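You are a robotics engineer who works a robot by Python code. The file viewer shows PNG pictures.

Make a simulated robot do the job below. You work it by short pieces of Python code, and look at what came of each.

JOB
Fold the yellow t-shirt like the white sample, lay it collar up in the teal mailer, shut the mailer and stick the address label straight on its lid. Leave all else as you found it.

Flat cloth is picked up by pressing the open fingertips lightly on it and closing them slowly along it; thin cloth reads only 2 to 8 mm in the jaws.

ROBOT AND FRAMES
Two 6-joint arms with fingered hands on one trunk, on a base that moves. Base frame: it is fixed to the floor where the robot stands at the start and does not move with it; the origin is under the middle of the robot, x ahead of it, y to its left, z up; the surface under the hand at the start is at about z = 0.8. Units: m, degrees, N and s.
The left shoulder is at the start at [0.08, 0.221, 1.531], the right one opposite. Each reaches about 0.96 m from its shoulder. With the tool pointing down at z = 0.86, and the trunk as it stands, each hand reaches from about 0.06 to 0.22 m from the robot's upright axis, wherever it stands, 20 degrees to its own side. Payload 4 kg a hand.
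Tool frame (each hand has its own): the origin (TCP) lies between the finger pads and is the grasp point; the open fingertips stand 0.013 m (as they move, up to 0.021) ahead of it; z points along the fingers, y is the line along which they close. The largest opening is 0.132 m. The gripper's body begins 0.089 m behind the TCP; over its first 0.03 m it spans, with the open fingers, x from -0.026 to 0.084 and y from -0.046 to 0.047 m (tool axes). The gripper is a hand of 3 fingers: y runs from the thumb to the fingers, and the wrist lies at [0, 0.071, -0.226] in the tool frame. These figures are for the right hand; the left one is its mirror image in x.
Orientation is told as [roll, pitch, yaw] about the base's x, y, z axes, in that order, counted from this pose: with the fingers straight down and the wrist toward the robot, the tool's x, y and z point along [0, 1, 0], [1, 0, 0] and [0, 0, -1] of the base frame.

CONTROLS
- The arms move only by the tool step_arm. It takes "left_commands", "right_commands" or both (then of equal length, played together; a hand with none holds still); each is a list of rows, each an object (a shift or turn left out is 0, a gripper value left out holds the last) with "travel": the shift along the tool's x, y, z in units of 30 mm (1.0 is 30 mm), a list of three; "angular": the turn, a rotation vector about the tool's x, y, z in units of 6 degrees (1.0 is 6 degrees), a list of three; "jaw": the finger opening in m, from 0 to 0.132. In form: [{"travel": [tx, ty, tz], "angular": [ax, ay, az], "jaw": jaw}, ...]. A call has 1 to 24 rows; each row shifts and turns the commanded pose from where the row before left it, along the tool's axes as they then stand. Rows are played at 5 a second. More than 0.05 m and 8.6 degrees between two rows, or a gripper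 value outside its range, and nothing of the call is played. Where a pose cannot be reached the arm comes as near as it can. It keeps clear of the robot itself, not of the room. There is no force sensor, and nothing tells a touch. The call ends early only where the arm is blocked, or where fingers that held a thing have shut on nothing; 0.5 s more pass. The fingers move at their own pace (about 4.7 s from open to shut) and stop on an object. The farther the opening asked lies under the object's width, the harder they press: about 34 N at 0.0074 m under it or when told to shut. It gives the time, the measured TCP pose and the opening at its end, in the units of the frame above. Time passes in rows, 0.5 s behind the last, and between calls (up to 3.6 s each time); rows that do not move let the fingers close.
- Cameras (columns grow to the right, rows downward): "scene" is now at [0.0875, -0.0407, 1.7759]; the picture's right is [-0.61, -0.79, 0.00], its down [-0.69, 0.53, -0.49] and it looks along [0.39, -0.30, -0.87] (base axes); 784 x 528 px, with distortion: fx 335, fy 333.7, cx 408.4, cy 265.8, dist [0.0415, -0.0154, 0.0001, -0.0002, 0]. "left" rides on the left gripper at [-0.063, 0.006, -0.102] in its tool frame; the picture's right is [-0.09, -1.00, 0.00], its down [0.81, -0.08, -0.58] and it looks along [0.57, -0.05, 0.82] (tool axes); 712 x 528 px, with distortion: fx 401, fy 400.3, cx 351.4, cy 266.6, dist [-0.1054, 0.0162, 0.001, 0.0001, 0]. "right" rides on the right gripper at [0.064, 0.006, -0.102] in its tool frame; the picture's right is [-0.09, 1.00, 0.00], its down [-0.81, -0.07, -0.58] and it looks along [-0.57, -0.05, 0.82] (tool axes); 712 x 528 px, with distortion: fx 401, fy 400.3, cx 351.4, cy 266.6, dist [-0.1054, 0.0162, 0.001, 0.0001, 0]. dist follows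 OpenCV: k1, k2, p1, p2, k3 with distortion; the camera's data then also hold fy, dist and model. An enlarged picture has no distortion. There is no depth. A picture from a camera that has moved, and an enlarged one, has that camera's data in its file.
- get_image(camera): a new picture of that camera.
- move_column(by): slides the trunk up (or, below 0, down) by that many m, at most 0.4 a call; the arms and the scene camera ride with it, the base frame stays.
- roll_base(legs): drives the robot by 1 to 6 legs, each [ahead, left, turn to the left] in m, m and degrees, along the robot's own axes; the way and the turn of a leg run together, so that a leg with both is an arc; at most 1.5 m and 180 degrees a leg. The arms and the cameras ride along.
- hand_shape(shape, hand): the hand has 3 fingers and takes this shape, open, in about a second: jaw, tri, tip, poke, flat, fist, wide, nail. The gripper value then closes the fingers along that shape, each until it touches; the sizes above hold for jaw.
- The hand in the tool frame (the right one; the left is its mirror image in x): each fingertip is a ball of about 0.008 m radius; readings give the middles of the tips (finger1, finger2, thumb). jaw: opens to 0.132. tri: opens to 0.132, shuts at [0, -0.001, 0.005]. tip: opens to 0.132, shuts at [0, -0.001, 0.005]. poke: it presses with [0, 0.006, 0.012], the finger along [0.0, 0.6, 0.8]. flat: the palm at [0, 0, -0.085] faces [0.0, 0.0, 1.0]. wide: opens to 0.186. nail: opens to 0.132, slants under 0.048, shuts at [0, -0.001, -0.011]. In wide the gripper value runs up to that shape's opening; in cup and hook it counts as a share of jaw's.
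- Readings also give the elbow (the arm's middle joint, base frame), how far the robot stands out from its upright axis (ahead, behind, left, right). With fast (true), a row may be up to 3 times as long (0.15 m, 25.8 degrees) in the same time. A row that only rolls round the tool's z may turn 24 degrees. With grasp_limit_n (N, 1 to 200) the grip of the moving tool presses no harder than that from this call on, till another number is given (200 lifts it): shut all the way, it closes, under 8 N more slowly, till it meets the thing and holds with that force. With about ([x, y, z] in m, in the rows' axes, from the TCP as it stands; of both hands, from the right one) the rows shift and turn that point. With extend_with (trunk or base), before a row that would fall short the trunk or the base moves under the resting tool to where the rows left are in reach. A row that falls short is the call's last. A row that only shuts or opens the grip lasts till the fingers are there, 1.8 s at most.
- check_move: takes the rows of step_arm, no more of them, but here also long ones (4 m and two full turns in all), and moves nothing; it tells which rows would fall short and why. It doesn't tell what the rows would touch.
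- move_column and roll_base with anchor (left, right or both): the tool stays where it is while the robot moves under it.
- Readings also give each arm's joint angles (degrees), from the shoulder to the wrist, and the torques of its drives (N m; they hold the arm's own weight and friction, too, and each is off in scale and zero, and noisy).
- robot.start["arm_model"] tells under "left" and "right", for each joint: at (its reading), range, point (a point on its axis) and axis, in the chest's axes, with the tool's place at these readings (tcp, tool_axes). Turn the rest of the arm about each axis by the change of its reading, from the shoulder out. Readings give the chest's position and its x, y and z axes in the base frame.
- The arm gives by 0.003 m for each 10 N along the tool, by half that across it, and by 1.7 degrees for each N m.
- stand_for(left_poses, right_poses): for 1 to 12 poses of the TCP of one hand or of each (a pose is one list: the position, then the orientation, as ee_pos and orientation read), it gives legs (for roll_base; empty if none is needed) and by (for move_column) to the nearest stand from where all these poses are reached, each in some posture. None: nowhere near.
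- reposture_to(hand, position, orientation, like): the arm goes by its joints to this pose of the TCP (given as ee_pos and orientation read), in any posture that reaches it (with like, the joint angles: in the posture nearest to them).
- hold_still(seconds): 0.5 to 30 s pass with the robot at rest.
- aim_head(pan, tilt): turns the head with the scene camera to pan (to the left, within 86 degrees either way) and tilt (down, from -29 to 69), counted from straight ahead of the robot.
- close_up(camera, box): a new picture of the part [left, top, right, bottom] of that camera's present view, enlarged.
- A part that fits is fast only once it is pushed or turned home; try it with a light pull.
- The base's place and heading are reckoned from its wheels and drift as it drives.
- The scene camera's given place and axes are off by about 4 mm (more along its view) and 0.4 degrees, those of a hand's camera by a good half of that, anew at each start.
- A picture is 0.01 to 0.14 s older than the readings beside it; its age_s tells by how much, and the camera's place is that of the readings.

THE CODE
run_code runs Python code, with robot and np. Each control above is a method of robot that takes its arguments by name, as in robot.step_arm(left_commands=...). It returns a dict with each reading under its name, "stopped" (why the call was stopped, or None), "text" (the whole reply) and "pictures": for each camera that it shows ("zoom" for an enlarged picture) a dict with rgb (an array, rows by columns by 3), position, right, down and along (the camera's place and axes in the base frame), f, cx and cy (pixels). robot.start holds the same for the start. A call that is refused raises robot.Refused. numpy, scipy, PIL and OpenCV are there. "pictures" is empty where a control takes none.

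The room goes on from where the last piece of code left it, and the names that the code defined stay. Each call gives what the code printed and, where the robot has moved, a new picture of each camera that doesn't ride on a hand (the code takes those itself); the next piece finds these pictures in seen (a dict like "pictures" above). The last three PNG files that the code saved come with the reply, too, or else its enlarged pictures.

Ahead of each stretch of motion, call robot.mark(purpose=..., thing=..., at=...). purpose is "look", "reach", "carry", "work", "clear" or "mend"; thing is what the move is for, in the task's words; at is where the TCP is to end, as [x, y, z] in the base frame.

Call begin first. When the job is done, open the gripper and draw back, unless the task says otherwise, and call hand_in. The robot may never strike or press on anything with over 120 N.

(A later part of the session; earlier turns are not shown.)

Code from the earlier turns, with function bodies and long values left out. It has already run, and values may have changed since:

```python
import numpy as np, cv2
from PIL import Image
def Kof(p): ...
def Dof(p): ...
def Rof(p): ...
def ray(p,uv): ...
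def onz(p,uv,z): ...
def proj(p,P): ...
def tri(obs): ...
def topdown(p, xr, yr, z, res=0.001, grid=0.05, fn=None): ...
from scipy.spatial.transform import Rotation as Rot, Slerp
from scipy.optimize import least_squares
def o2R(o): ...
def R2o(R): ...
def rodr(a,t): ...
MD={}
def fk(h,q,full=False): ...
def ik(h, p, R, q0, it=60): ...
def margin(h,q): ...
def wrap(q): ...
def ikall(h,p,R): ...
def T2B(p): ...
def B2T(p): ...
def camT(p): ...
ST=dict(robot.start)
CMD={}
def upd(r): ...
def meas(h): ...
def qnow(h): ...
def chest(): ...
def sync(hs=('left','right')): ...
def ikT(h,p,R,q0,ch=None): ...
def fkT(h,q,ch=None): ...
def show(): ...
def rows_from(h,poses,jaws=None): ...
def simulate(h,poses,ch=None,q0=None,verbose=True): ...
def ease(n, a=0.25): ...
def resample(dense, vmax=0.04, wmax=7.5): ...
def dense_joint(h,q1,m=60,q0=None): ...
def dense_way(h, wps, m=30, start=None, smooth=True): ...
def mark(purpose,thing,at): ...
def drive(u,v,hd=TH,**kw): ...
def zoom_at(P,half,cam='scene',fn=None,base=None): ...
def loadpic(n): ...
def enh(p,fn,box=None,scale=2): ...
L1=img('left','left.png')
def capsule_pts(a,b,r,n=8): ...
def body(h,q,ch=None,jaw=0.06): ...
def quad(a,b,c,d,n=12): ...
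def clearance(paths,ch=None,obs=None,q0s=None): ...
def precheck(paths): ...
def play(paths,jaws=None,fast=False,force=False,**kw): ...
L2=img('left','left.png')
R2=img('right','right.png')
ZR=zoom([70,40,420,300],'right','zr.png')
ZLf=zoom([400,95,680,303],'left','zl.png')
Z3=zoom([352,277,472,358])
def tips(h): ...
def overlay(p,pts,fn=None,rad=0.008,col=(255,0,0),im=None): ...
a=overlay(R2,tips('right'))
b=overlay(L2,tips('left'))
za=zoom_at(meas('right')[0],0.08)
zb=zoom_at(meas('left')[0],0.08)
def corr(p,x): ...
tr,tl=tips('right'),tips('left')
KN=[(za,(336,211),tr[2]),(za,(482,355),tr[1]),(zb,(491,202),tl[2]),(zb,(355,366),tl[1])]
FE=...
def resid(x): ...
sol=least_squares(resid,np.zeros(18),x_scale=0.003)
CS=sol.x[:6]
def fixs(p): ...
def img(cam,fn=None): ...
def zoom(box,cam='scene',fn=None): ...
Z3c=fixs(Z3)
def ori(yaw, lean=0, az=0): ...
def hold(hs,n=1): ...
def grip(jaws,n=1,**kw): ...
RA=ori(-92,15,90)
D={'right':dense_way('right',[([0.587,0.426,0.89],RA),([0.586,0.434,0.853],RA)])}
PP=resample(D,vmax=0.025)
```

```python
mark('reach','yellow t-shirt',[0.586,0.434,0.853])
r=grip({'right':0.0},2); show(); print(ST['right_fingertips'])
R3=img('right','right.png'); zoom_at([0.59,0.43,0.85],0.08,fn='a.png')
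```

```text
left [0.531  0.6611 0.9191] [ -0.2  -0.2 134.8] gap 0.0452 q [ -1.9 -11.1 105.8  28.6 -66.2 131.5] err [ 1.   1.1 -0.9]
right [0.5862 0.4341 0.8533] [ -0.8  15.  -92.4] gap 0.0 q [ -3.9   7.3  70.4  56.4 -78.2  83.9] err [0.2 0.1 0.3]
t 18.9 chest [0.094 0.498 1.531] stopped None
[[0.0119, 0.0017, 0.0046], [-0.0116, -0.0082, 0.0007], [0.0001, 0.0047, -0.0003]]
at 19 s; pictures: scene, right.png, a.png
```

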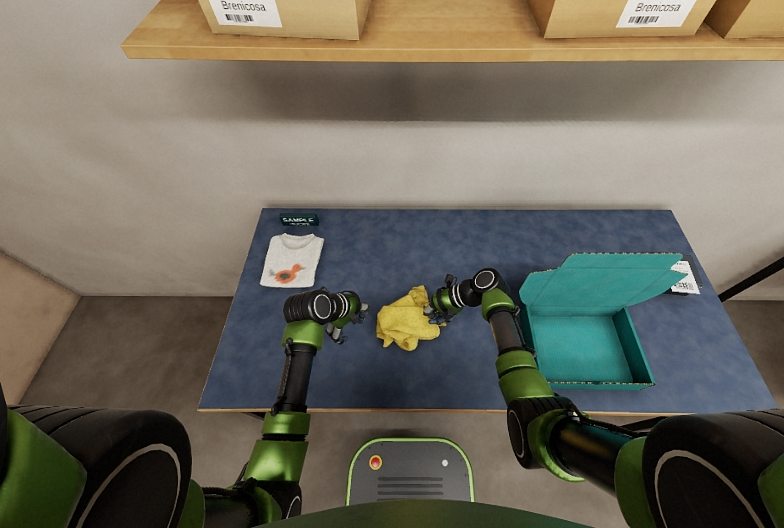

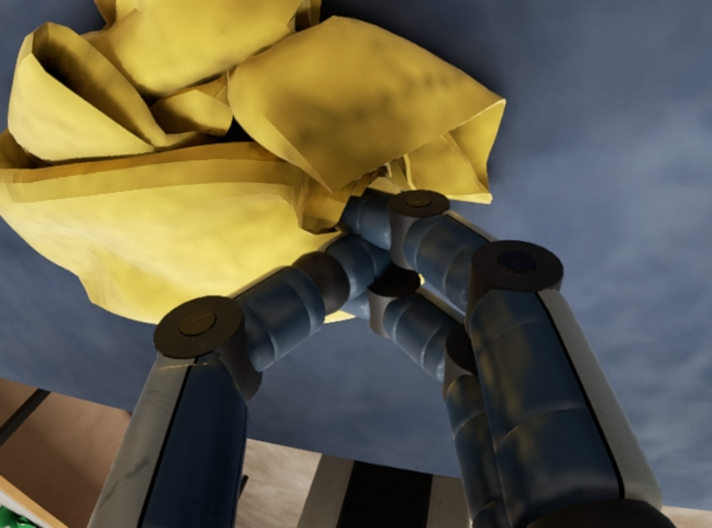

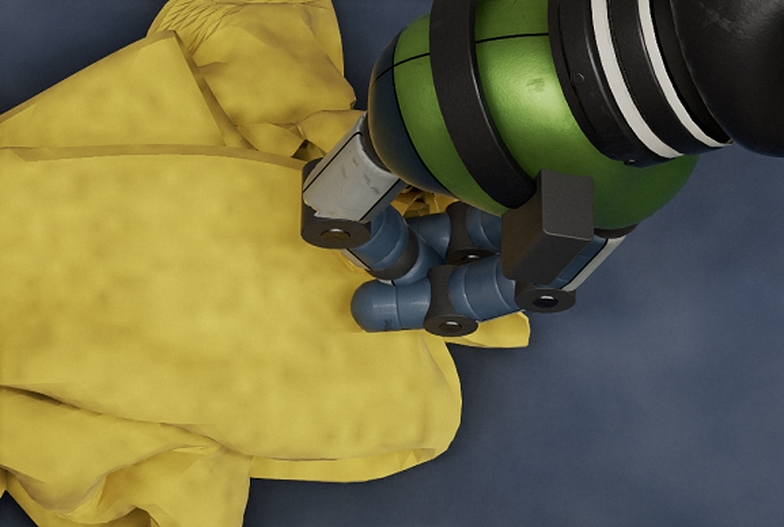

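```python
zoom([270,140,470,288],'right','a.png')
L3=img('left','left.png')
print(proj(L3,meas('right')[0]))
```

```text
[[632.47335157 370.58346719]]
at 19 s; pictures: a.png, left.png
```

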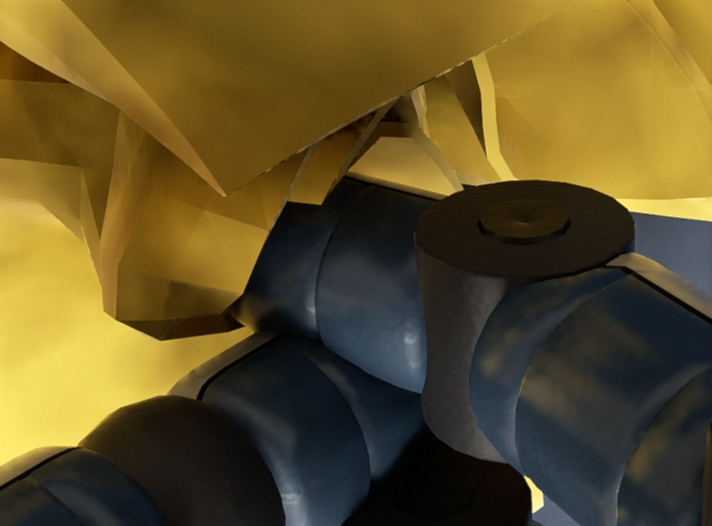

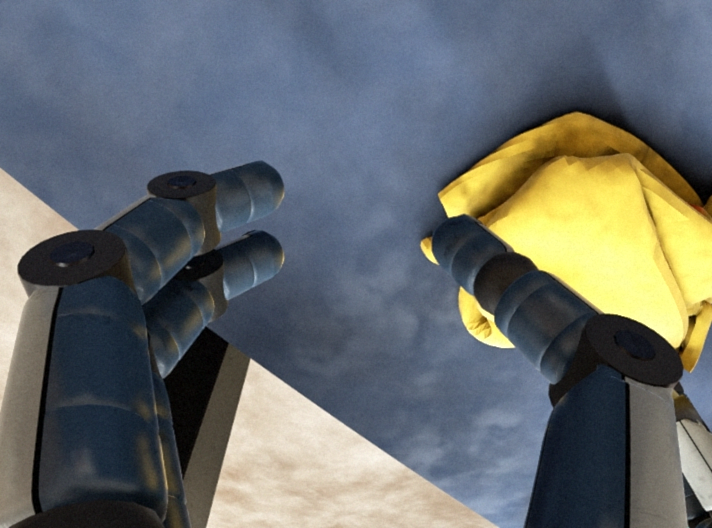

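```python
def go(targets,vmax=0.04,wmax=7.5,jaws=None,check=True,smooth=True,**kw):
    n=max(len(w) for w in targets.values())
    assert all(len(w)==n for w in targets.values())
    PP=resample({h:dense_way(h,w,smooth=smooth) for h,w in targets.items()},vmax,wmax)
    if check: clearance(PP)
    return play(PP,jaws=jaws,**kw)
mark('carry','yellow t-shirt',[0.575,0.43,0.905])
r=go({'right':[([0.575,0.43,0.905],None)]},vmax=0.02); show(); print(ST['right_fingertips'])
R3=img('right','right.png'); zoom_at([0.59,0.46,0.85],0.12,fn='a.png')
```

```text
right n 4 margin 30.9 ikerr 0.0000 qend [ -3.   4.  83.  55. -84.  91.] maxdq 4.1
clear obs 0.061 @0  self 0.140 @3
left [0.5309 0.6611 0.9191] [-1.000e-01 -2.000e-01  1.348e+02] gap 0.0452 q [ -1.9 -11.1 105.7  28.6 -66.2 131.5] err [ 0.9  1.1 -0.9]
right [0.5752 0.4298 0.9052] [ -0.7  15.  -92.4] gap 0.0 q [ -3.5   3.4  84.1  55.1 -84.   91.8] err [ 0.2 -0.2  0.2]
t 20.5 chest [0.094 0.498 1.531] stopped None
[[0.0119, 0.0017, 0.0046], [-0.0116, -0.0082, 0.0007], [0.0001, 0.0047, -0.0003]]
at 21 s; pictures: scene, right.png, a.png
```

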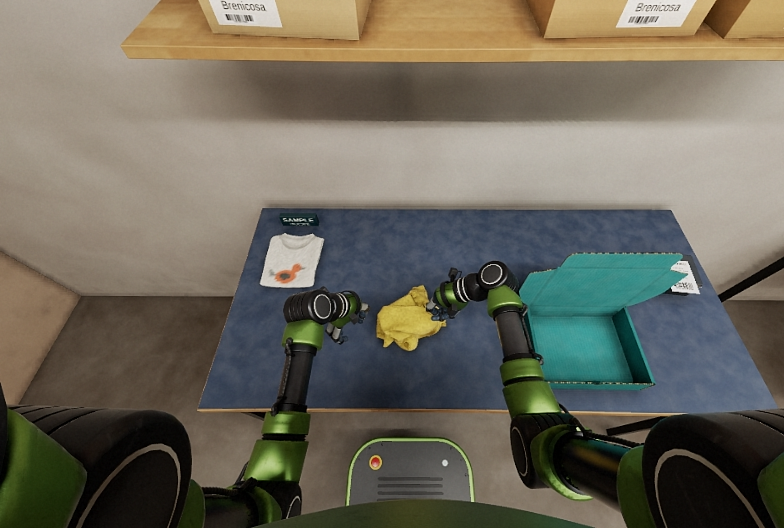

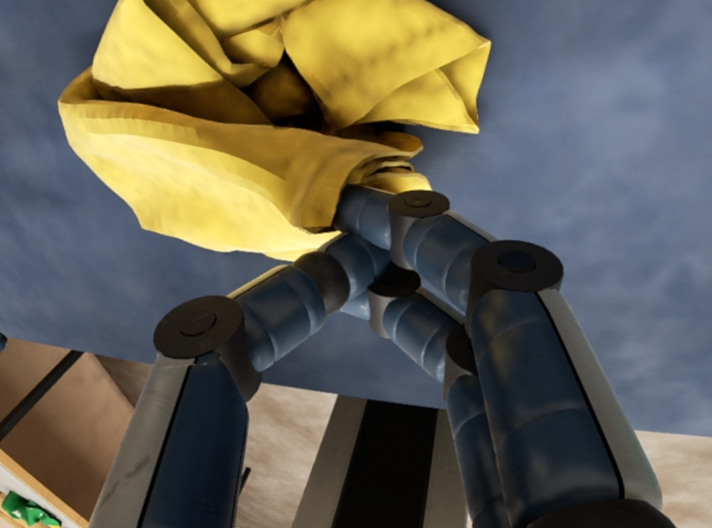

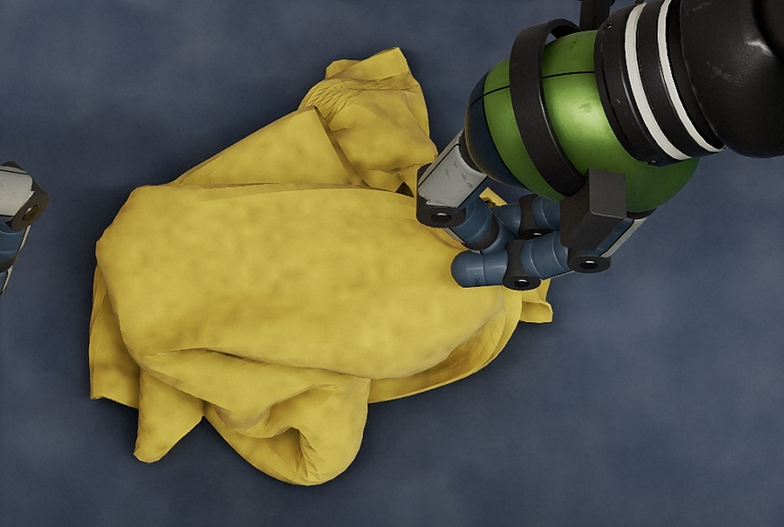

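```python
mark('carry','yellow t-shirt',[0.57,0.41,0.97])
r=go({'right':[([0.57,0.41,0.97],ori(-105,15,80))],'left':[([0.54,0.625,0.885],ori(120))]},vmax=0.025,jaws={'left':0.035}); show()
L3=img('left','left.png'); Z4=zoom_at([0.58,0.52,0.85],0.13,fn='a.png')
```

```text
left n 4 margin 43.1 ikerr 0.0000 qend [ -6.  -6.  95.  34. -67. 118.] maxdq 3.9
right n 4 margin 31.2 ikerr 0.0000 qend [ -1.  -2. 100.  53. -83. 108.] maxdq 5.1
clear obs 0.077 @0  self 0.129 @3
left [0.5406 0.6254 0.8844] [-1.0e-01 -1.0e-01  1.2e+02] gap 0.0342 q [ -5.9  -6.8  95.9  34.3 -67.1 118.2] err [ 0.6  0.4 -0.6]
right [0.57   0.4101 0.9702] [  -1.5   15.  -105.1] gap 0.0 q [ -1.1  -1.9 100.8  52.9 -83.  107.8] err [0.  0.1 0.2]
t 22.7 chest [0.094 0.498 1.531] stopped None
at 23 s; pictures: scene, left.png, a.png
```

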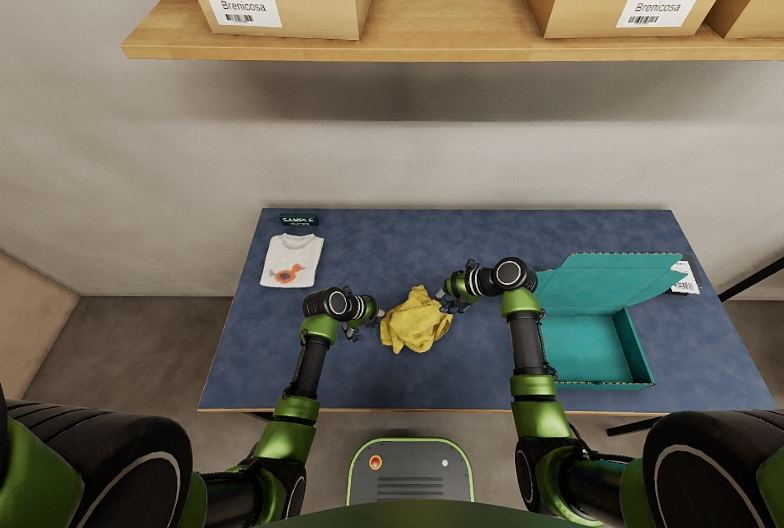

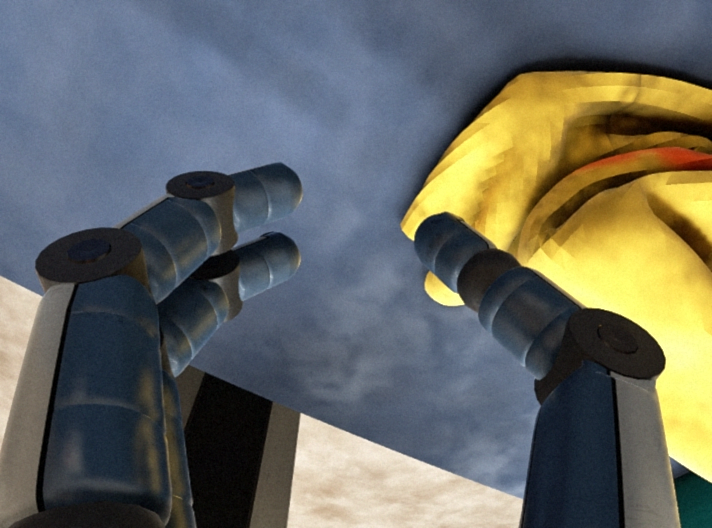

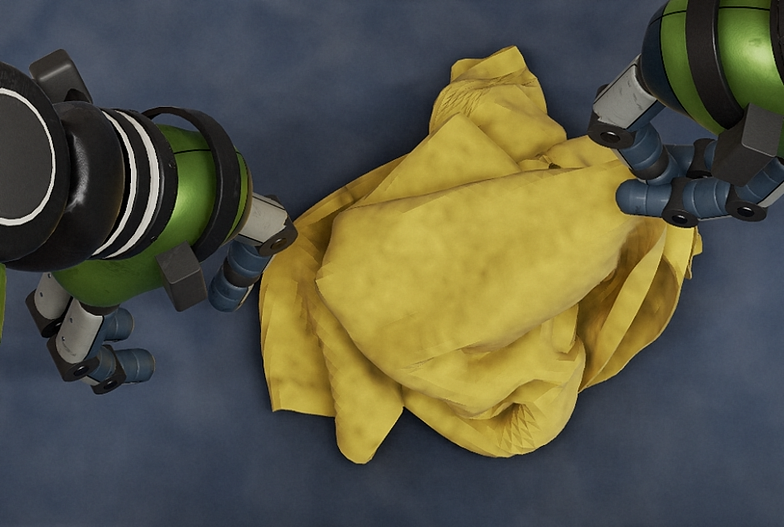

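```python
ZL4=zoom([380,150,540,269],'left','zl.png')
print(tri([(Z4,(273,410)),(L3,(401,228))]))
from scipy.ndimage import gaussian_filter
def sweep(pa,pb,xr,yr,zs,res=0.001):
    out=[]
    for z in zs:
        a=topdown(pa,xr,yr,z,res,None).astype(float);b=topdown(pb,xr,yr,z,res,None).astype(float)
        def m(a): return (a[...,2]>a[...,0]*1.15)&(a.mean(2)>70)
        M=cv2.erode((m(a)&m(b)).astype(np.uint8),np.ones((9,9)))>0
        def bp(a):
            g=np.log(a.mean(2)+1);w=M.astype(float)
            return gaussian_filter(g*w,1.5)/(gaussian_filter(w,1.5)+1e-6)-gaussian_filter(g*w,8)/(gaussian_filter(w,8)+1e-6)
        x,y=bp(a)[M],bp(b)[M]
        out.append(np.corrcoef(x,y)[0,1] if M.sum()>500 else 0)
    return np.array(out),M.sum()
zs=np.arange(0.785,0.8151,0.002)
for nm,a,b,xr,yr in (('L2L3',L2,L3,(0.5,0.7),(0.6,0.78)),('L1L2',L1,L2,(0.36,0.55),(0.65,0.95)),('R2R3',R2,R3,(0.5,0.7),(0.25,0.38)),('L3Z4',L3,Z4,(0.45,0.72),(0.58,0.72))):
    c,n=sweep(a,b,xr,yr,zs); print(nm,n,zs[c.argmax()].round(3),np.round(c,2))
```

```text
(array([0.52313849, 0.5837936 , 0.80648017]), [array([ 1.8, -1.3]), array([-2.1, -0.1])])
L2L3 9214 0.805 [0.33 0.34 0.36 0.38 0.39 0.41 0.41 0.41 0.41 0.41 0.42 0.41 0.4  0.4
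 0.37 0.36]
L1L2 14112 0.803 [-0.06 -0.05 -0.03 -0.    0.04  0.1   0.16  0.25  0.31  0.34  0.31  0.26
  0.2   0.15  0.12  0.08]
R2R3 8690 0.807 [0.54 0.56 0.59 0.61 0.63 0.65 0.67 0.68 0.7  0.71 0.72 0.73 0.72 0.71
 0.69 0.66]
L3Z4 1824 0.799 [ 0.19  0.21  0.41  0.44  0.43  0.47  0.51  0.52  0.52  0.38  0.26  0.21
  0.11 -0.04 -0.06 -0.07]
at 23 s; pictures: zl.png
```

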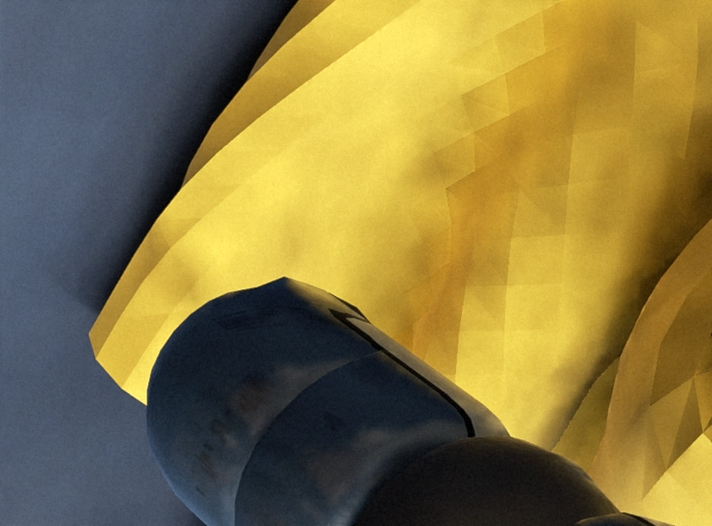

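```python
mark('reach','yellow t-shirt',[0.539,0.579,0.812])
r=go({'left':[([0.539,0.583,0.84],ori(102)),([0.539,0.579,0.812],ori(100))]},vmax=0.02,jaws={'left':0.028}); show(); print(ST['left_fingertips'],ST['left_joint torques'])
L4=img('left','left.png'); zoom_at([0.54,0.57,0.82],0.08,fn='a.png')
```

```text
left n 6 margin 46.3 ikerr 0.0000 qend [-11.   1.  76.  41. -66.  97.] maxdq 6.4
clear obs 0.346 @4  self 0.100 @3
left [0.5404 0.5789 0.8161] [-0.1  0.2 99.9] gap 0.0284 q [-11.3   0.2  76.7  41.1 -66.4  97.5] err [ 1.4 -0.1  4.1]
right [0.5691 0.4099 0.9703] [  -1.5   15.  -105.1] gap 0.0 q [ -1.1  -1.9 100.7  52.9 -83.  107.7] err [-0.9 -0.1  0.3]
t 24.5 chest [0.092 0.498 1.531] stopped None
[[-0.0116, 0.0219, 0.0046], [0.0121, 0.0224, 0.0051], [0.0001, -0.0204, 0.0033]] [1.05, 6.92, 0.03, 3.92, -0.19, 0.05, -0.19]
at 24 s; pictures: scene, left.png, a.png
```

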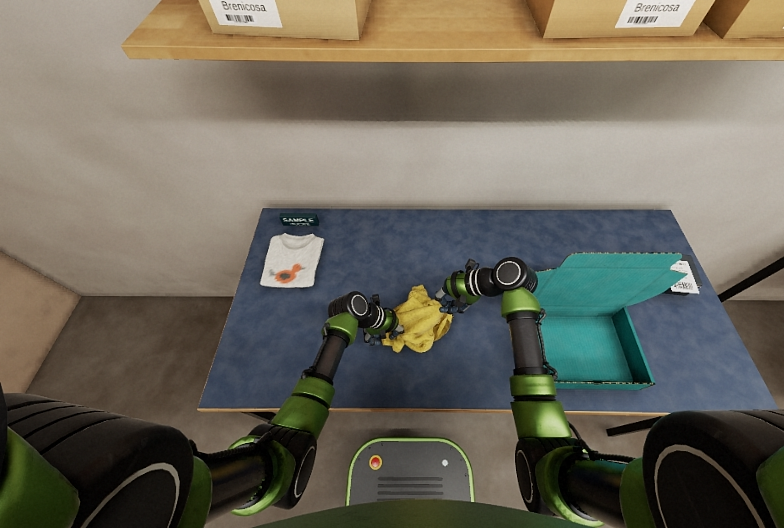

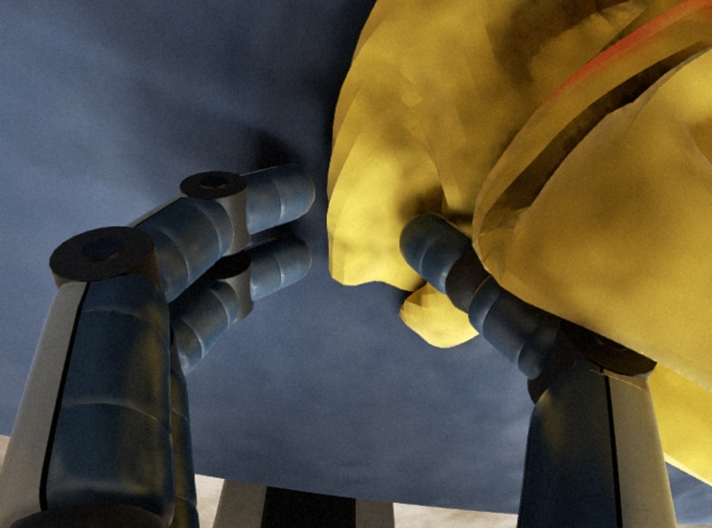

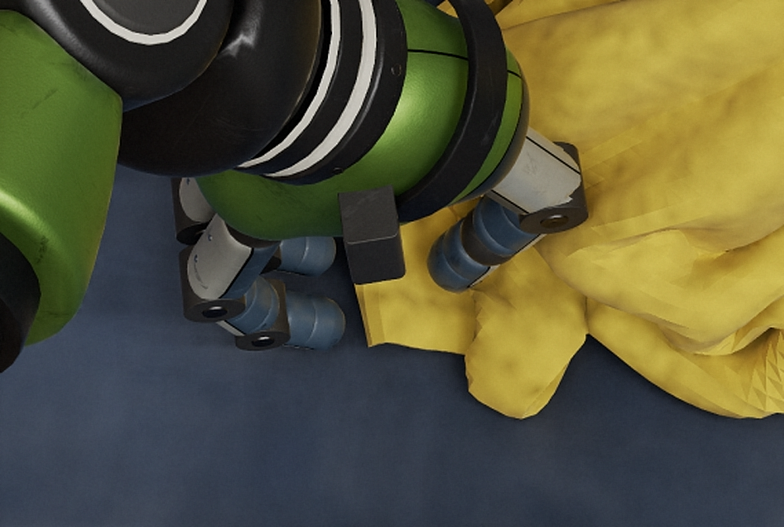

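```python
p,R=CMD['left']
r=play({'left':[(p+[0,0,0.002],R)]*3},jaws={'left':0.0}); show(); print(ST['left_fingertips'],ST['left_joint torques'])
L4=img('left','left.png'); zoom_at([0.54,0.57,0.82],0.08,fn='a.png')
```

```text
left [0.5411 0.5785 0.8169] [ 0.   0.1 99.9] gap 0.0014 q [-11.3   0.1  77.   41.  -66.5  97.7] err [ 2.1 -0.5  2.9]
right [0.5697 0.4097 0.9702] [  -1.5   15.  -105.1] gap 0.0 q [ -1.1  -1.9 100.8  52.9 -83.  107.7] err [-0.3 -0.3  0.2]
t 25.7 chest [0.093 0.498 1.531] stopped None
[[-0.0117, 0.0072, 0.0061], [0.012, 0.0081, 0.0063], [0.0001, -0.011, 0.0046]] [0.46, 6.63, 0.11, 4.74, -0.38, -0.03, 0.02]
at 26 s; pictures: scene, left.png, a.png
```

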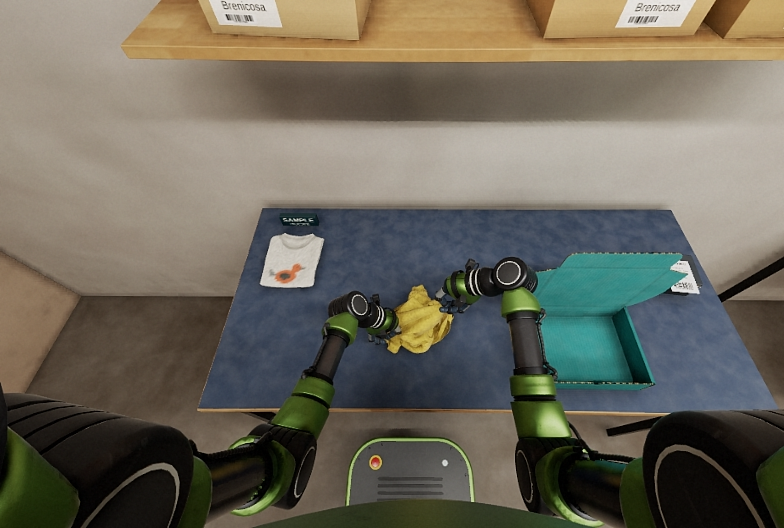

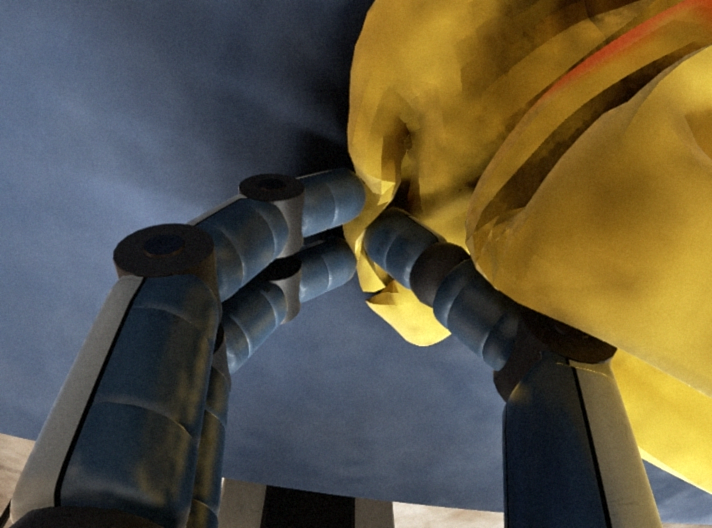

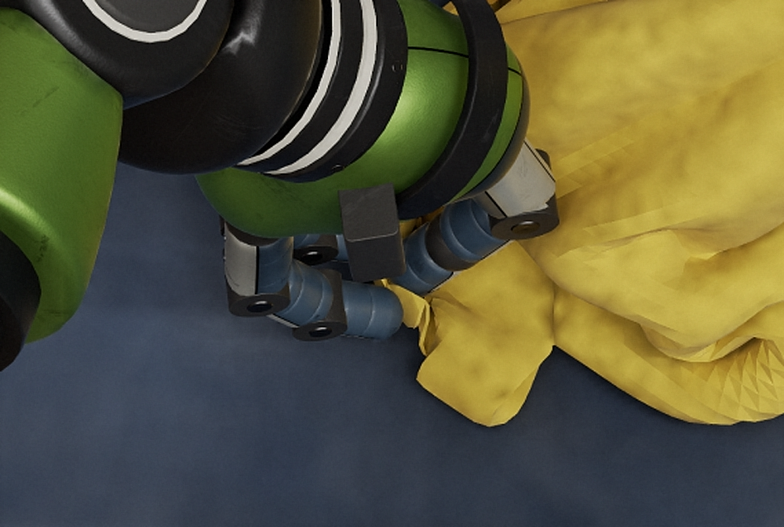

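```python
c,C=chest()
for P in ([0.50,0.63,1.28],[0.56,0.63,1.28],[0.62,0.63,1.28],[0.84,0.65,0.82],[0.80,0.65,0.82]):
  print(P)
  for yaw in (90,110,130,150):
    s=''
    for lean,az in((0,0),(20,0),(40,0),(60,0),(20,-45),(40,-45),(60,-45),(40,-90)):
        sols=ikall('left',C.T@(np.array(P)-c),C.T@ori(yaw,lean,az))
        s+=' %4d/%3d'%((margin('left',sols[0]),sols[0][1]) if sols else (-99,0))
    print(yaw,s)
```

```text
[0.5, 0.63, 1.28]
90   -19/ 22  -12/ 13  -12/ -3  -14/-26   -4/ 12    0/ -1    3/-13    5/  9
110   -15/ 20   -6/  9  -14/-10  -12/-32   -2/  8   -3/ -6    1/-18   12/  7
130   -12/ 18   -9/  5  -15/-15  -11/-36   -5/  5   -6/-10    0/-23    2/  5
150   -10/ 17  -11/  3  -14/-19   -9/-38   -8/  4   -9/-13   -3/-27   -1/  4
[0.56, 0.63, 1.28]
90   -17/ 27   -9/ 18   -3/  4   -6/-14   -2/ 18    8/  6   11/ -4    6/ 16
110   -11/ 25    0/ 14   -5/ -1   -5/-19    5/ 14    5/  2    9/ -9   14/ 14
130    -7/ 23    0/ 11   -6/ -5   -4/-23    4/ 12    1/ -1    6/-13    4/ 12
150    -5/ 22   -1/  9   -6/ -8   -3/-25    0/ 10   -1/ -4    3/-17   -3/ 11
[0.62, 0.63, 1.28]
90   -14/ 32   -5/ 23    6/ 11    2/ -4    0/ 24   14/ 13   20/  3    8/ 23
110    -7/ 30    4/ 20    4/  6    2/ -9    8/ 20   15/  9   18/  0   16/ 21
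130    -2/ 28   10/ 17    2/  2    3/-12   14/ 18   11/  6   15/ -4    7/ 19
150     0/ 27    8/ 15    2/  0    3/-15    1/ 16    7/  3   11/ -7   -5/ 18
[0.84, 0.65, 0.82]
90   -99/  0  -99/  0  -99/  0  -99/  0  -99/  0  -99/  0  -99/  0  -99/  0
110   -99/  0  -99/  0  -99/  0  -99/  0  -99/  0  -99/  0  -99/  0  -99/  0
130   -99/  0  -99/  0  -99/  0  -99/  0  -99/  0  -99/  0  -99/  0  -99/  0
150   -99/  0  -99/  0  -99/  0  -99/  0  -99/  0  -99/  0  -99/  0  -99/  0
[0.8, 0.65, 0.82]
90   -99/  0  -99/  0  -99/  0  -99/  0  -99/  0  -99/  0  -99/  0  -99/  0
110   -99/  0  -99/  0  -99/  0  -99/  0  -99/  0  -99/  0  -99/  0  -99/  0
130   -99/  0  -99/  0  -99/  0  -99/  0  -99/  0  -99/  0  -99/  0  -99/  0
150   -99/  0   15/ 35  -99/  0  -99/  0  -99/  0  -99/  0  -99/  0  -99/  0
at 26 s; pictures: none, as the robot has not moved
```

```python
mark('carry','yellow t-shirt',[0.61,0.42,1.28])
r=go({'left':[([0.55,0.62,0.96],ori(103,10,-60)),([0.58,0.655,1.12],ori(107,28,-55)),([0.61,0.66,1.28],ori(110,48,-55))],
      'right':[([0.565,0.42,1.02],ori(-106,18,70)),([0.58,0.42,1.13],ori(-108,28,55)),([0.61,0.42,1.28],ori(-110,48,55))]},vmax=0.035); show()
print(ST['left_fingertips'],ST['right_fingertips'])
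L4=img('left','left.png'); R4=img('right','right.png'); Z5=zoom_at([0.6,0.54,1.12],0.25,fn='a.png')
```

```text
left n 17 margin 19.8 ikerr 0.0000 qend [ 21.   8. 127.  85. -89. 124.] maxdq 6.0
right n 17 margin 16.0 ikerr 0.0000 qend [  7.   5. 131.  75. -80. 127.] maxdq 3.6
clear obs 0.113 @0  self 0.106 @1
left [0.6099 0.6607 1.2805] [-16.4  45.8 102.8] gap 0.0 q [ 20.8   7.4 128.1  84.9 -89.  124.2] err [-0.1  0.7  0.5]
right [0.6105 0.4193 1.2804] [  15.7   45.9 -103.4] gap 0.0 q [  7.8   4.7 131.7  74.9 -80.  127.1] err [ 0.5 -0.7  0.4]
t 30.5 chest [0.094 0.499 1.531] stopped None
[[-0.0124, 0.0032, 0.0052], [0.0124, 0.0027, 0.0057], [-0.0006, -0.0063, 0.0019]] [[0.0122, -0.0077, -0.0004], [-0.0119, -0.009, 0.0001], [-0.0005, 0.004, -0.0024]]
at 31 s; pictures: scene, left.png, right.png, a.png
```

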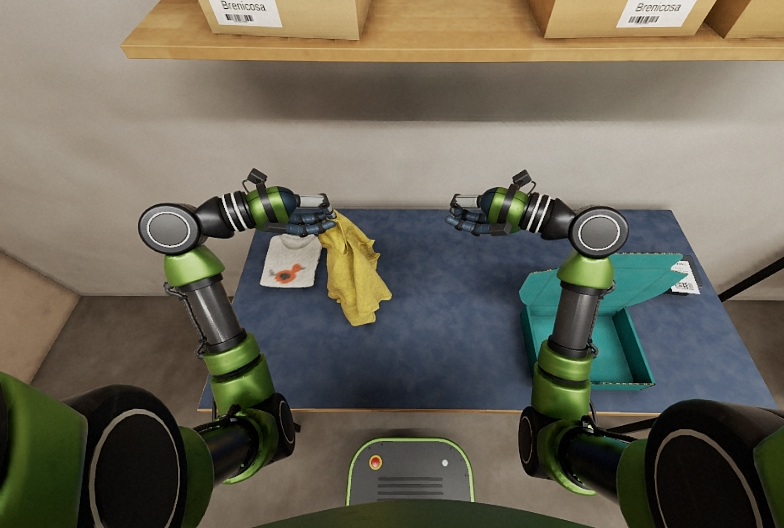

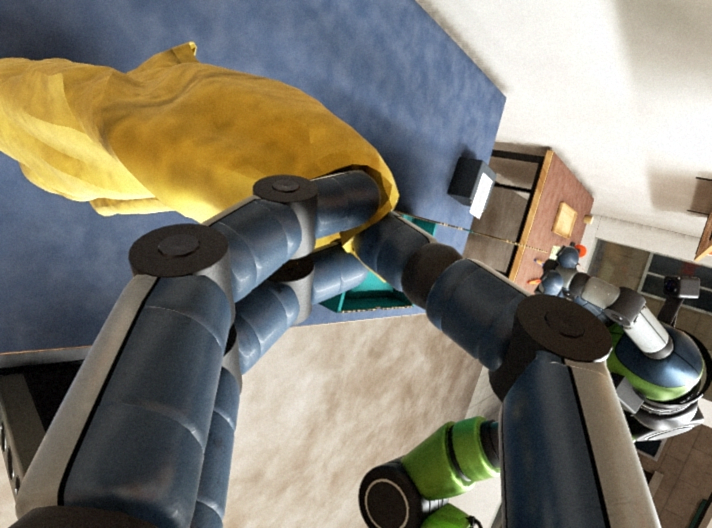

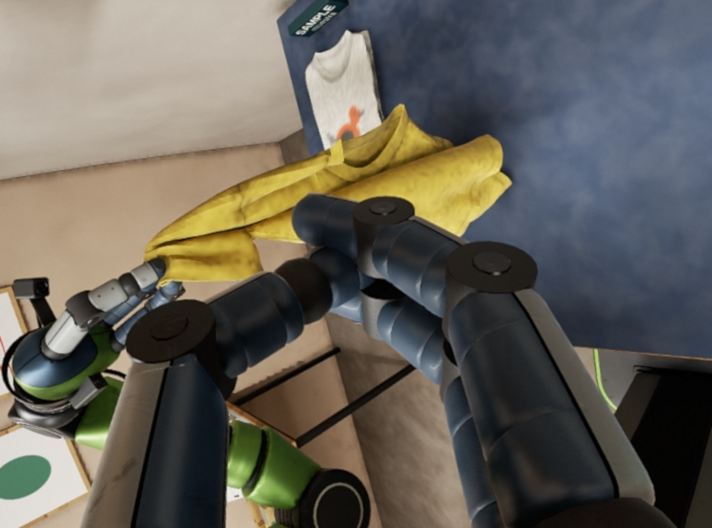

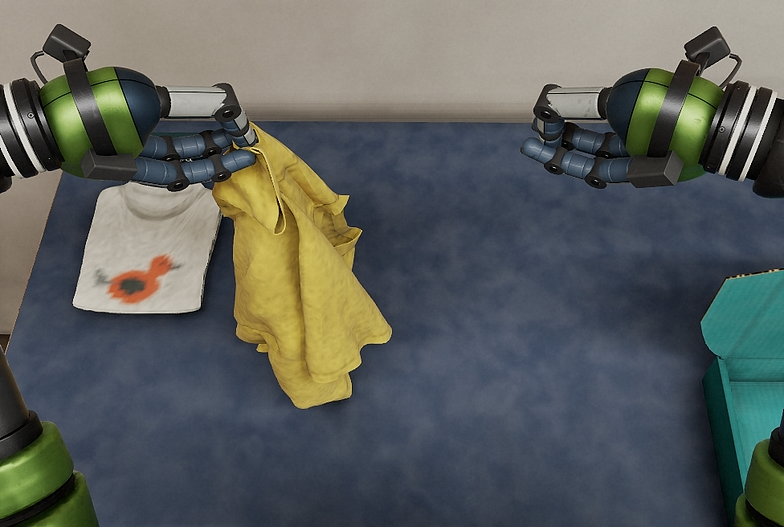

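```python
Z5=zoom([290,200,430,335],fn='a.png')
ZR5=zoom([260,80,530,280],'right','b.png')
ZL5=zoom([0,20,300,242],'left','c.png')
```

```text
at 33 s; pictures: a.png, b.png, c.png
```

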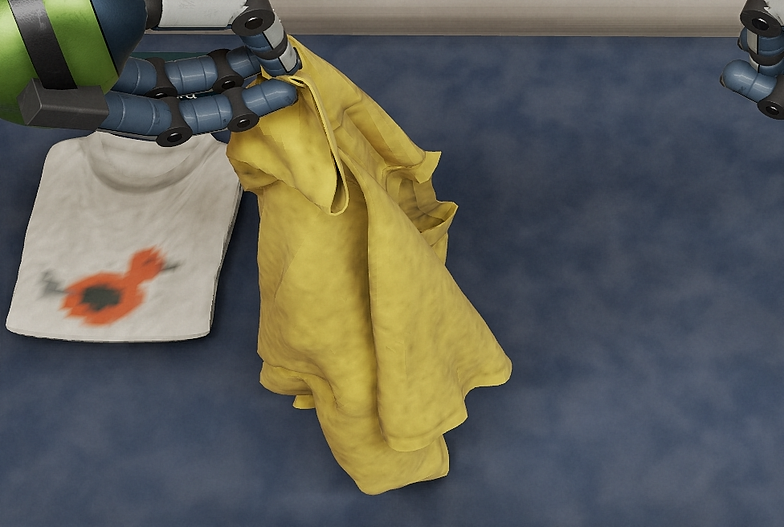

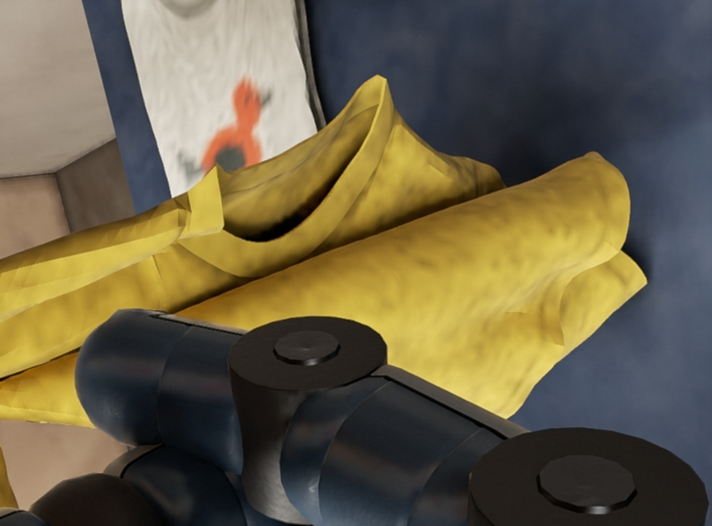

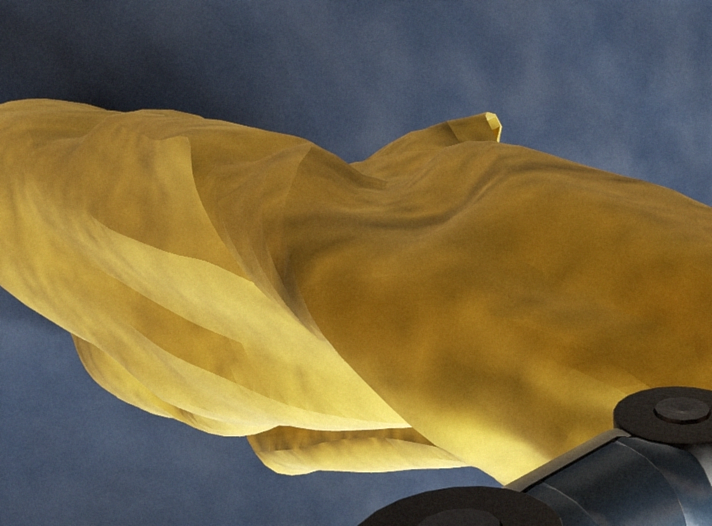

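```python
for nm,obs in (('tip1',[(Z5,(440,152)),(ZR5,(218,167))]),('tip1b',[(Z5,(430,180)),(ZR5,(222,232))]),('tip2',[(Z5,(457,205)),(ZR5,(381,76))]),('tip2',[(Z5,(457,205)),(ZL5,(494,113))]),('cone',[(Z5,(511,368)),(ZR5,(598,153))]),('low',[(Z5,(448,474)),(ZR5,(646,280))]),('cuffbot',[(Z5,(335,214)),(R4,(262,271))])):
    X,res=tri(obs); print(nm,np.round(X,4),res, 'dist from pinch %.3f'%np.linalg.norm(X-meas('left')[0]))
```

```text
tip1 [0.6803 0.5939 1.117 ] [array([0.8, 2. ]), array([-3.3, -2.2])] dist from pinch 0.190
tip1b [0.659  0.5988 1.1176] [array([0.6, 1.4]), array([-2.3, -1.5])] dist from pinch 0.181
tip2 [0.7074 0.5934 1.0204] [array([0.1, 0.2]), array([-0.4, -0.3])] dist from pinch 0.286
tip2 [0.7163 0.5938 1.0108] [array([ 1.4, -2.4]), array([-4.2,  2.9])] dist from pinch 0.298
cone [0.6545 0.5672 0.8966] [array([ -9.6, -12.6]), array([23. , 12.5])] dist from pinch 0.398
low [0.5962 0.6122 0.8056] [array([-0., -0.]), array([0.1, 0. ])] dist from pinch 0.478
cuffbot [0.5838 0.6375 1.1995] [array([-2.6, -6.2]), array([3.6, 2.1])] dist from pinch 0.088
at 33 s; pictures: none, as the robot has not moved
```

```python
c,C=chest()
def Rz(a): return Rot.from_euler('z',a,degrees=True).as_matrix()
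Rl=CMD['left'][1]
for P in ([0.55,0.66,1.30],[0.61,0.66,1.30],[0.61,0.72,1.33],[0.55,0.60,1.33]):
  print(P)
  for ex in (0,15,30):
    s=''
    for a in (0,-20,-40,-60,-80):
        R=Rz(a)@ori(110,48+ex,-55)
        q,e=ikT('left',np.array(P),R,qnow('left'))
        s+=' %4d(j%d)'%(margin('left',q) if e<1e-3 else -99,np.argmin(np.minimum(q-MD['left']['rng'][:,0],MD['left']['rng'][:,1]-q)))
    print(ex,s)
def frame(z,y):
    z=np.array(z,float);z/=np.linalg.norm(z);y=np.array(y,float);y-=z*(y@z);y/=np.linalg.norm(y);return np.stack([np.cross(y,z),y,z],1)
def dirv(az,el): a,e=np.radians([az,el]); return np.array([np.cos(a)*np.cos(e),np.sin(a)*np.cos(e),np.sin(e)])
print('right, pinch horizontal')
for P in ([0.62,0.55,1.0],[0.68,0.6,0.98]):
 for el in (0,-20,-45):
  for sg in (1,-1):
    s=''
    for az in (30,60,90,110,130,150):
        R=frame(dirv(az,el),dirv(az+sg*90,0))
        sols=ikall('right',C.T@(np.array(P)-c),C.T@R)
        s+=' %4d/%4d'%((margin('right',sols[0]),margin('right',sols[1])) if sols else (-99,-99))
    print(el,sg,s)
```

```text
[0.55, 0.66, 1.3]
0     8(j2)   10(j4)   -1(j4)  -13(j4)  -25(j4)
15    13(j2)   15(j4)    2(j4)   -9(j4)  -21(j4)
30    20(j2)   18(j4)    6(j4)   -5(j4)  -17(j4)
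[0.61, 0.66, 1.3]
0    18(j2)   12(j4)   -1(j4)  -15(j4)  -29(j4)
15    22(j2)   17(j4)    2(j4)  -12(j4)  -26(j4)
30    28(j2)   20(j4)    5(j4)   -9(j4)  -23(j4)
[0.61, 0.72, 1.33]
0    20(j4)    7(j4)   -5(j4)  -18(j4)  -31(j4)
15    24(j2)   13(j4)    0(j4)  -14(j4)  -28(j4)
30    29(j2)   17(j4)    2(j4)  -11(j4)  -24(j4)
[0.55, 0.6, 1.33]
0     3(j2)   16(j2)    5(j4)   -6(j4)  -18(j4)
15     6(j2)   20(j2)   11(j4)   -1(j4)  -14(j4)
30    13(j2)   25(j2)   14(j4)    2(j4)   -9(j4)
right, pinch horizontal
0 1    57/  16   -9/  58   22/  60   23/  35  -99/ -99  -99/ -99
0 -1    58/  17   21/  14  -99/ -99  -99/ -99  -99/ -99  -99/ -99
-20 1    56/   7   53/  16   -2/  58    8/  54   22/  36  -99/ -99
-20 -1    55/   8   22/  -3   -1/  -1  -99/ -99  -99/ -99  -99/ -99
-45 1    43/  35   45/   6   15/  12   -5/  30   11/  39   28/  30
-45 -1    46/  34   16/  16   -4/  -4  -10/ -10  -99/ -99  -99/ -99
0 1    51/  23   -2/  55   29/  29  -99/ -99  -99/ -99  -99/ -99
0 -1    51/  25  -99/ -99  -99/ -99  -99/ -99  -99/ -99  -99/ -99
-20 1    60/   2   68/  31    7/  59   23/  32  -99/ -99  -99/ -99
-20 -1    67/   4   29/  -5  -99/ -99  -99/ -99  -99/ -99  -99/ -99
-45 1    47/  37   62/  11   15/  11   -1/  33  -18/ -18  -99/ -99
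-45 -1    52/  35   24/  20   11/  -3  -99/ -99  -99/ -99  -99/ -99
at 33 s; pictures: none, as the robot has not moved
```

```python
RL=Rz(-33)@ori(110,72,-55)
RR=frame(dirv(65,-25),dirv(155,0))
D={'left':dense_way('left',[([0.58,0.66,1.345],RL)]),'right':dense_way('right',[([0.57,0.43,1.08],RR)])}
PP=resample(D,vmax=0.03,wmax=6); clearance(PP)
mark('mend','yellow t-shirt',[0.57,0.43,1.08])
r=play(PP,jaws={'right':0.055}); show()
R4=img('right','right.png'); Z5=zoom_at([0.6,0.6,1.12],0.2,fn='a.png'); L4=img('left','left.png')
```

```text
left n 20 margin 13.7 ikerr 0.0000 qend [  23.   18.  106.  125. -101.  119.] maxdq 2.6
right n 20 margin -38.9 ikerr 0.0000 qend [  1. -20. 118.  40. -35. 211.] maxdq 6.8
clear obs 0.120 @14  self 0.193 @0
CHECK: right hand would fall short: row 14, 15, 16, 17, 19 (row 14: joint 6 at its end (1 is at the shoulder); short by 0.01 m and 5.0 degrees; another posture of the arm reaches the last pose; with extend_with the robot looks for a place from which the rows are in reach)
left fingertips at the last pose, as now bent (base frame): [[0.801, 0.375, 1.343], [0.78, 0.385, 1.338], [0.788, 0.381, 1.351]]
right fingertips at the last pose, as now bent (base frame): [[0.695, 0.164, 1.07], [0.702, 0.17, 1.092], [0.688, 0.172, 1.083]]
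Traceback (most recent call last):
  File "code36", line 7, in <module>
    r=play(PP,jaws={'right':0.055}); show()
  File "code18", line 20, in play
    if not precheck(paths) and not force: raise RuntimeError('path not in reach')
                                          ^^^^^^^^^^^^^^^^^^^^^^^^^^^^^^^^^^^^^^^
RuntimeError: path not in reach
at 33 s; pictures: scene
```

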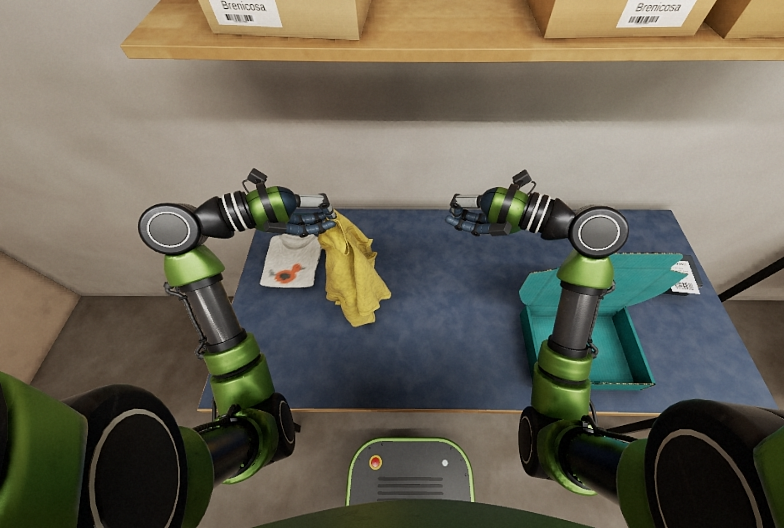

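```python
RR=frame(dirv(55,-15),dirv(-35,0))
D={'left':dense_way('left',[([0.59,0.64,1.345],RL)]),'right':dense_way('right',[([0.56,0.44,1.08],RR)])}
PP=resample(D,vmax=0.03,wmax=7); clearance(PP)
mark('mend','yellow t-shirt',[0.56,0.44,1.08])
r=play(PP,jaws={'right':0.055}); show()
R4=img('right','right.png'); Z5=zoom_at([0.6,0.6,1.12],0.2,fn='a.png'); L4=img('left','left.png')
```

```text
left n 14 margin 15.5 ikerr 0.0000 qend [ 20.  18. 106. 123. -99. 117.] maxdq 3.5
right n 14 margin 8.6 ikerr 0.0000 qend [  10.   -8.  102.   79. -106.   10.] maxdq 10.1
clear obs 0.100 @13  self 0.190 @3
left [0.5903 0.6402 1.3452] [-38.2  66.4  51.4] gap 0.0 q [ 19.9  18.3 106.8 123.3 -99.5 117.8] err [0.3 0.2 0.2]
right [0.5602 0.4395 1.0802] [ 75.    0.2 -35. ] gap 0.0548 q [  10.4   -8.8  102.5   79.3 -106.6   10.4] err [ 0.2 -0.5  0.2]
t 36.8 chest [0.094 0.499 1.531] stopped None
at 37 s; pictures: scene, right.png, a.png, left.png
```

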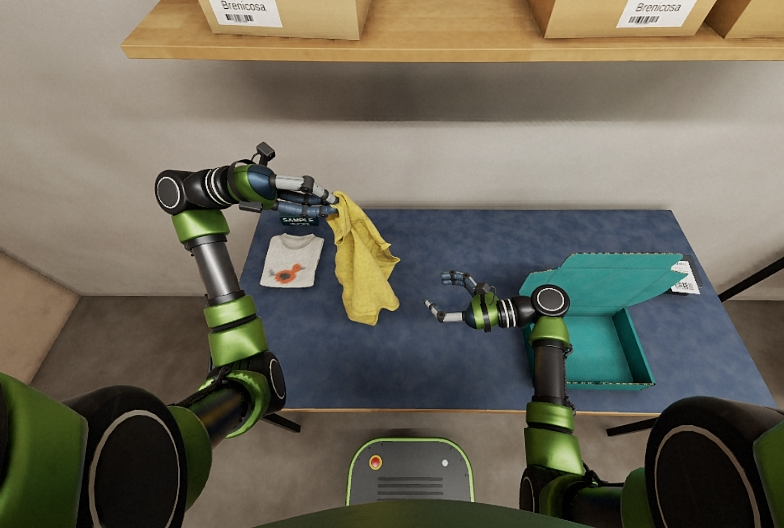

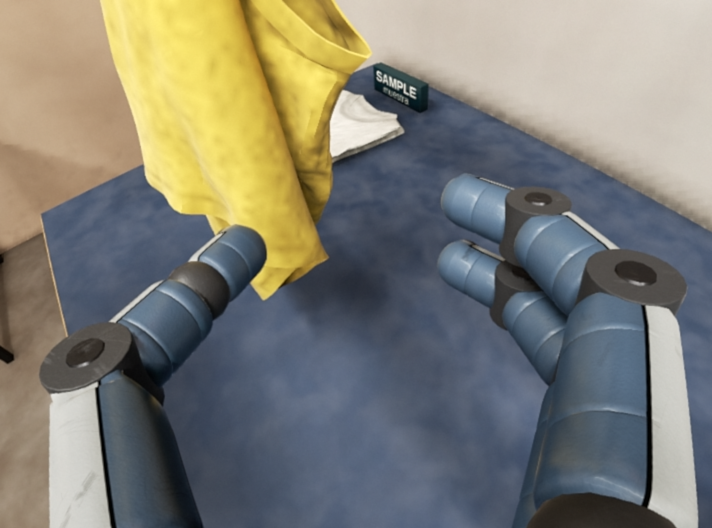

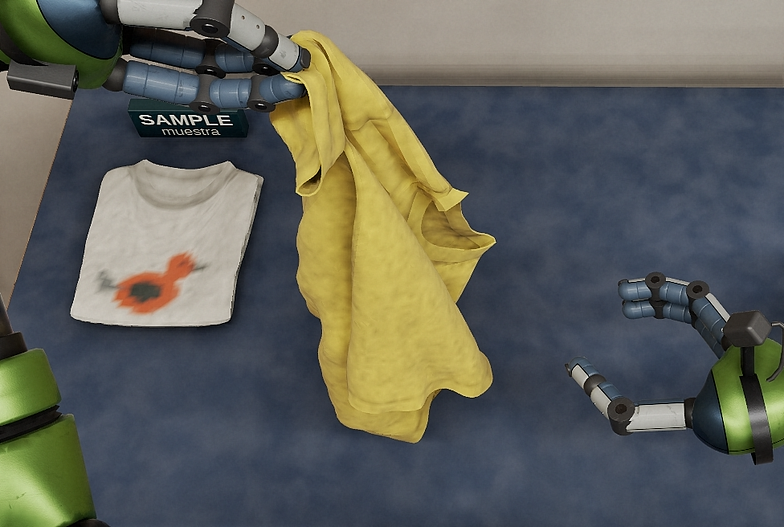

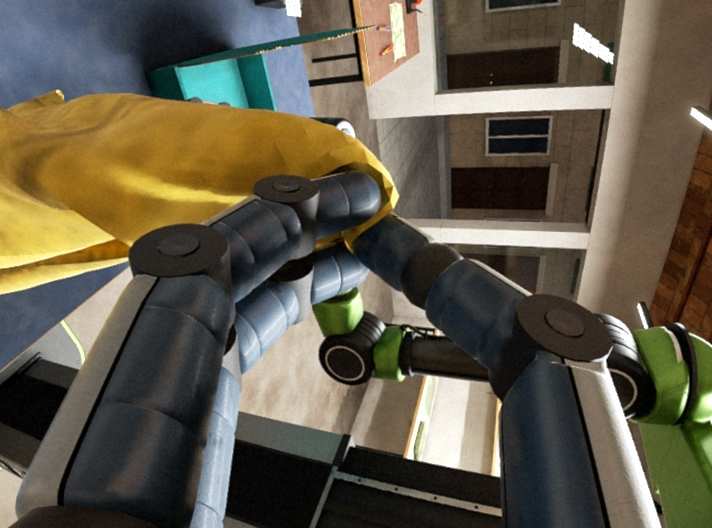

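```python
R4=img('right','right.png'); Z5=zoom([320,215,440,330],fn='a.png'); ZR5=zoom([150,0,450,300],'right','b.png')
```

```text
at 37 s; pictures: right.png, a.png, b.png
```

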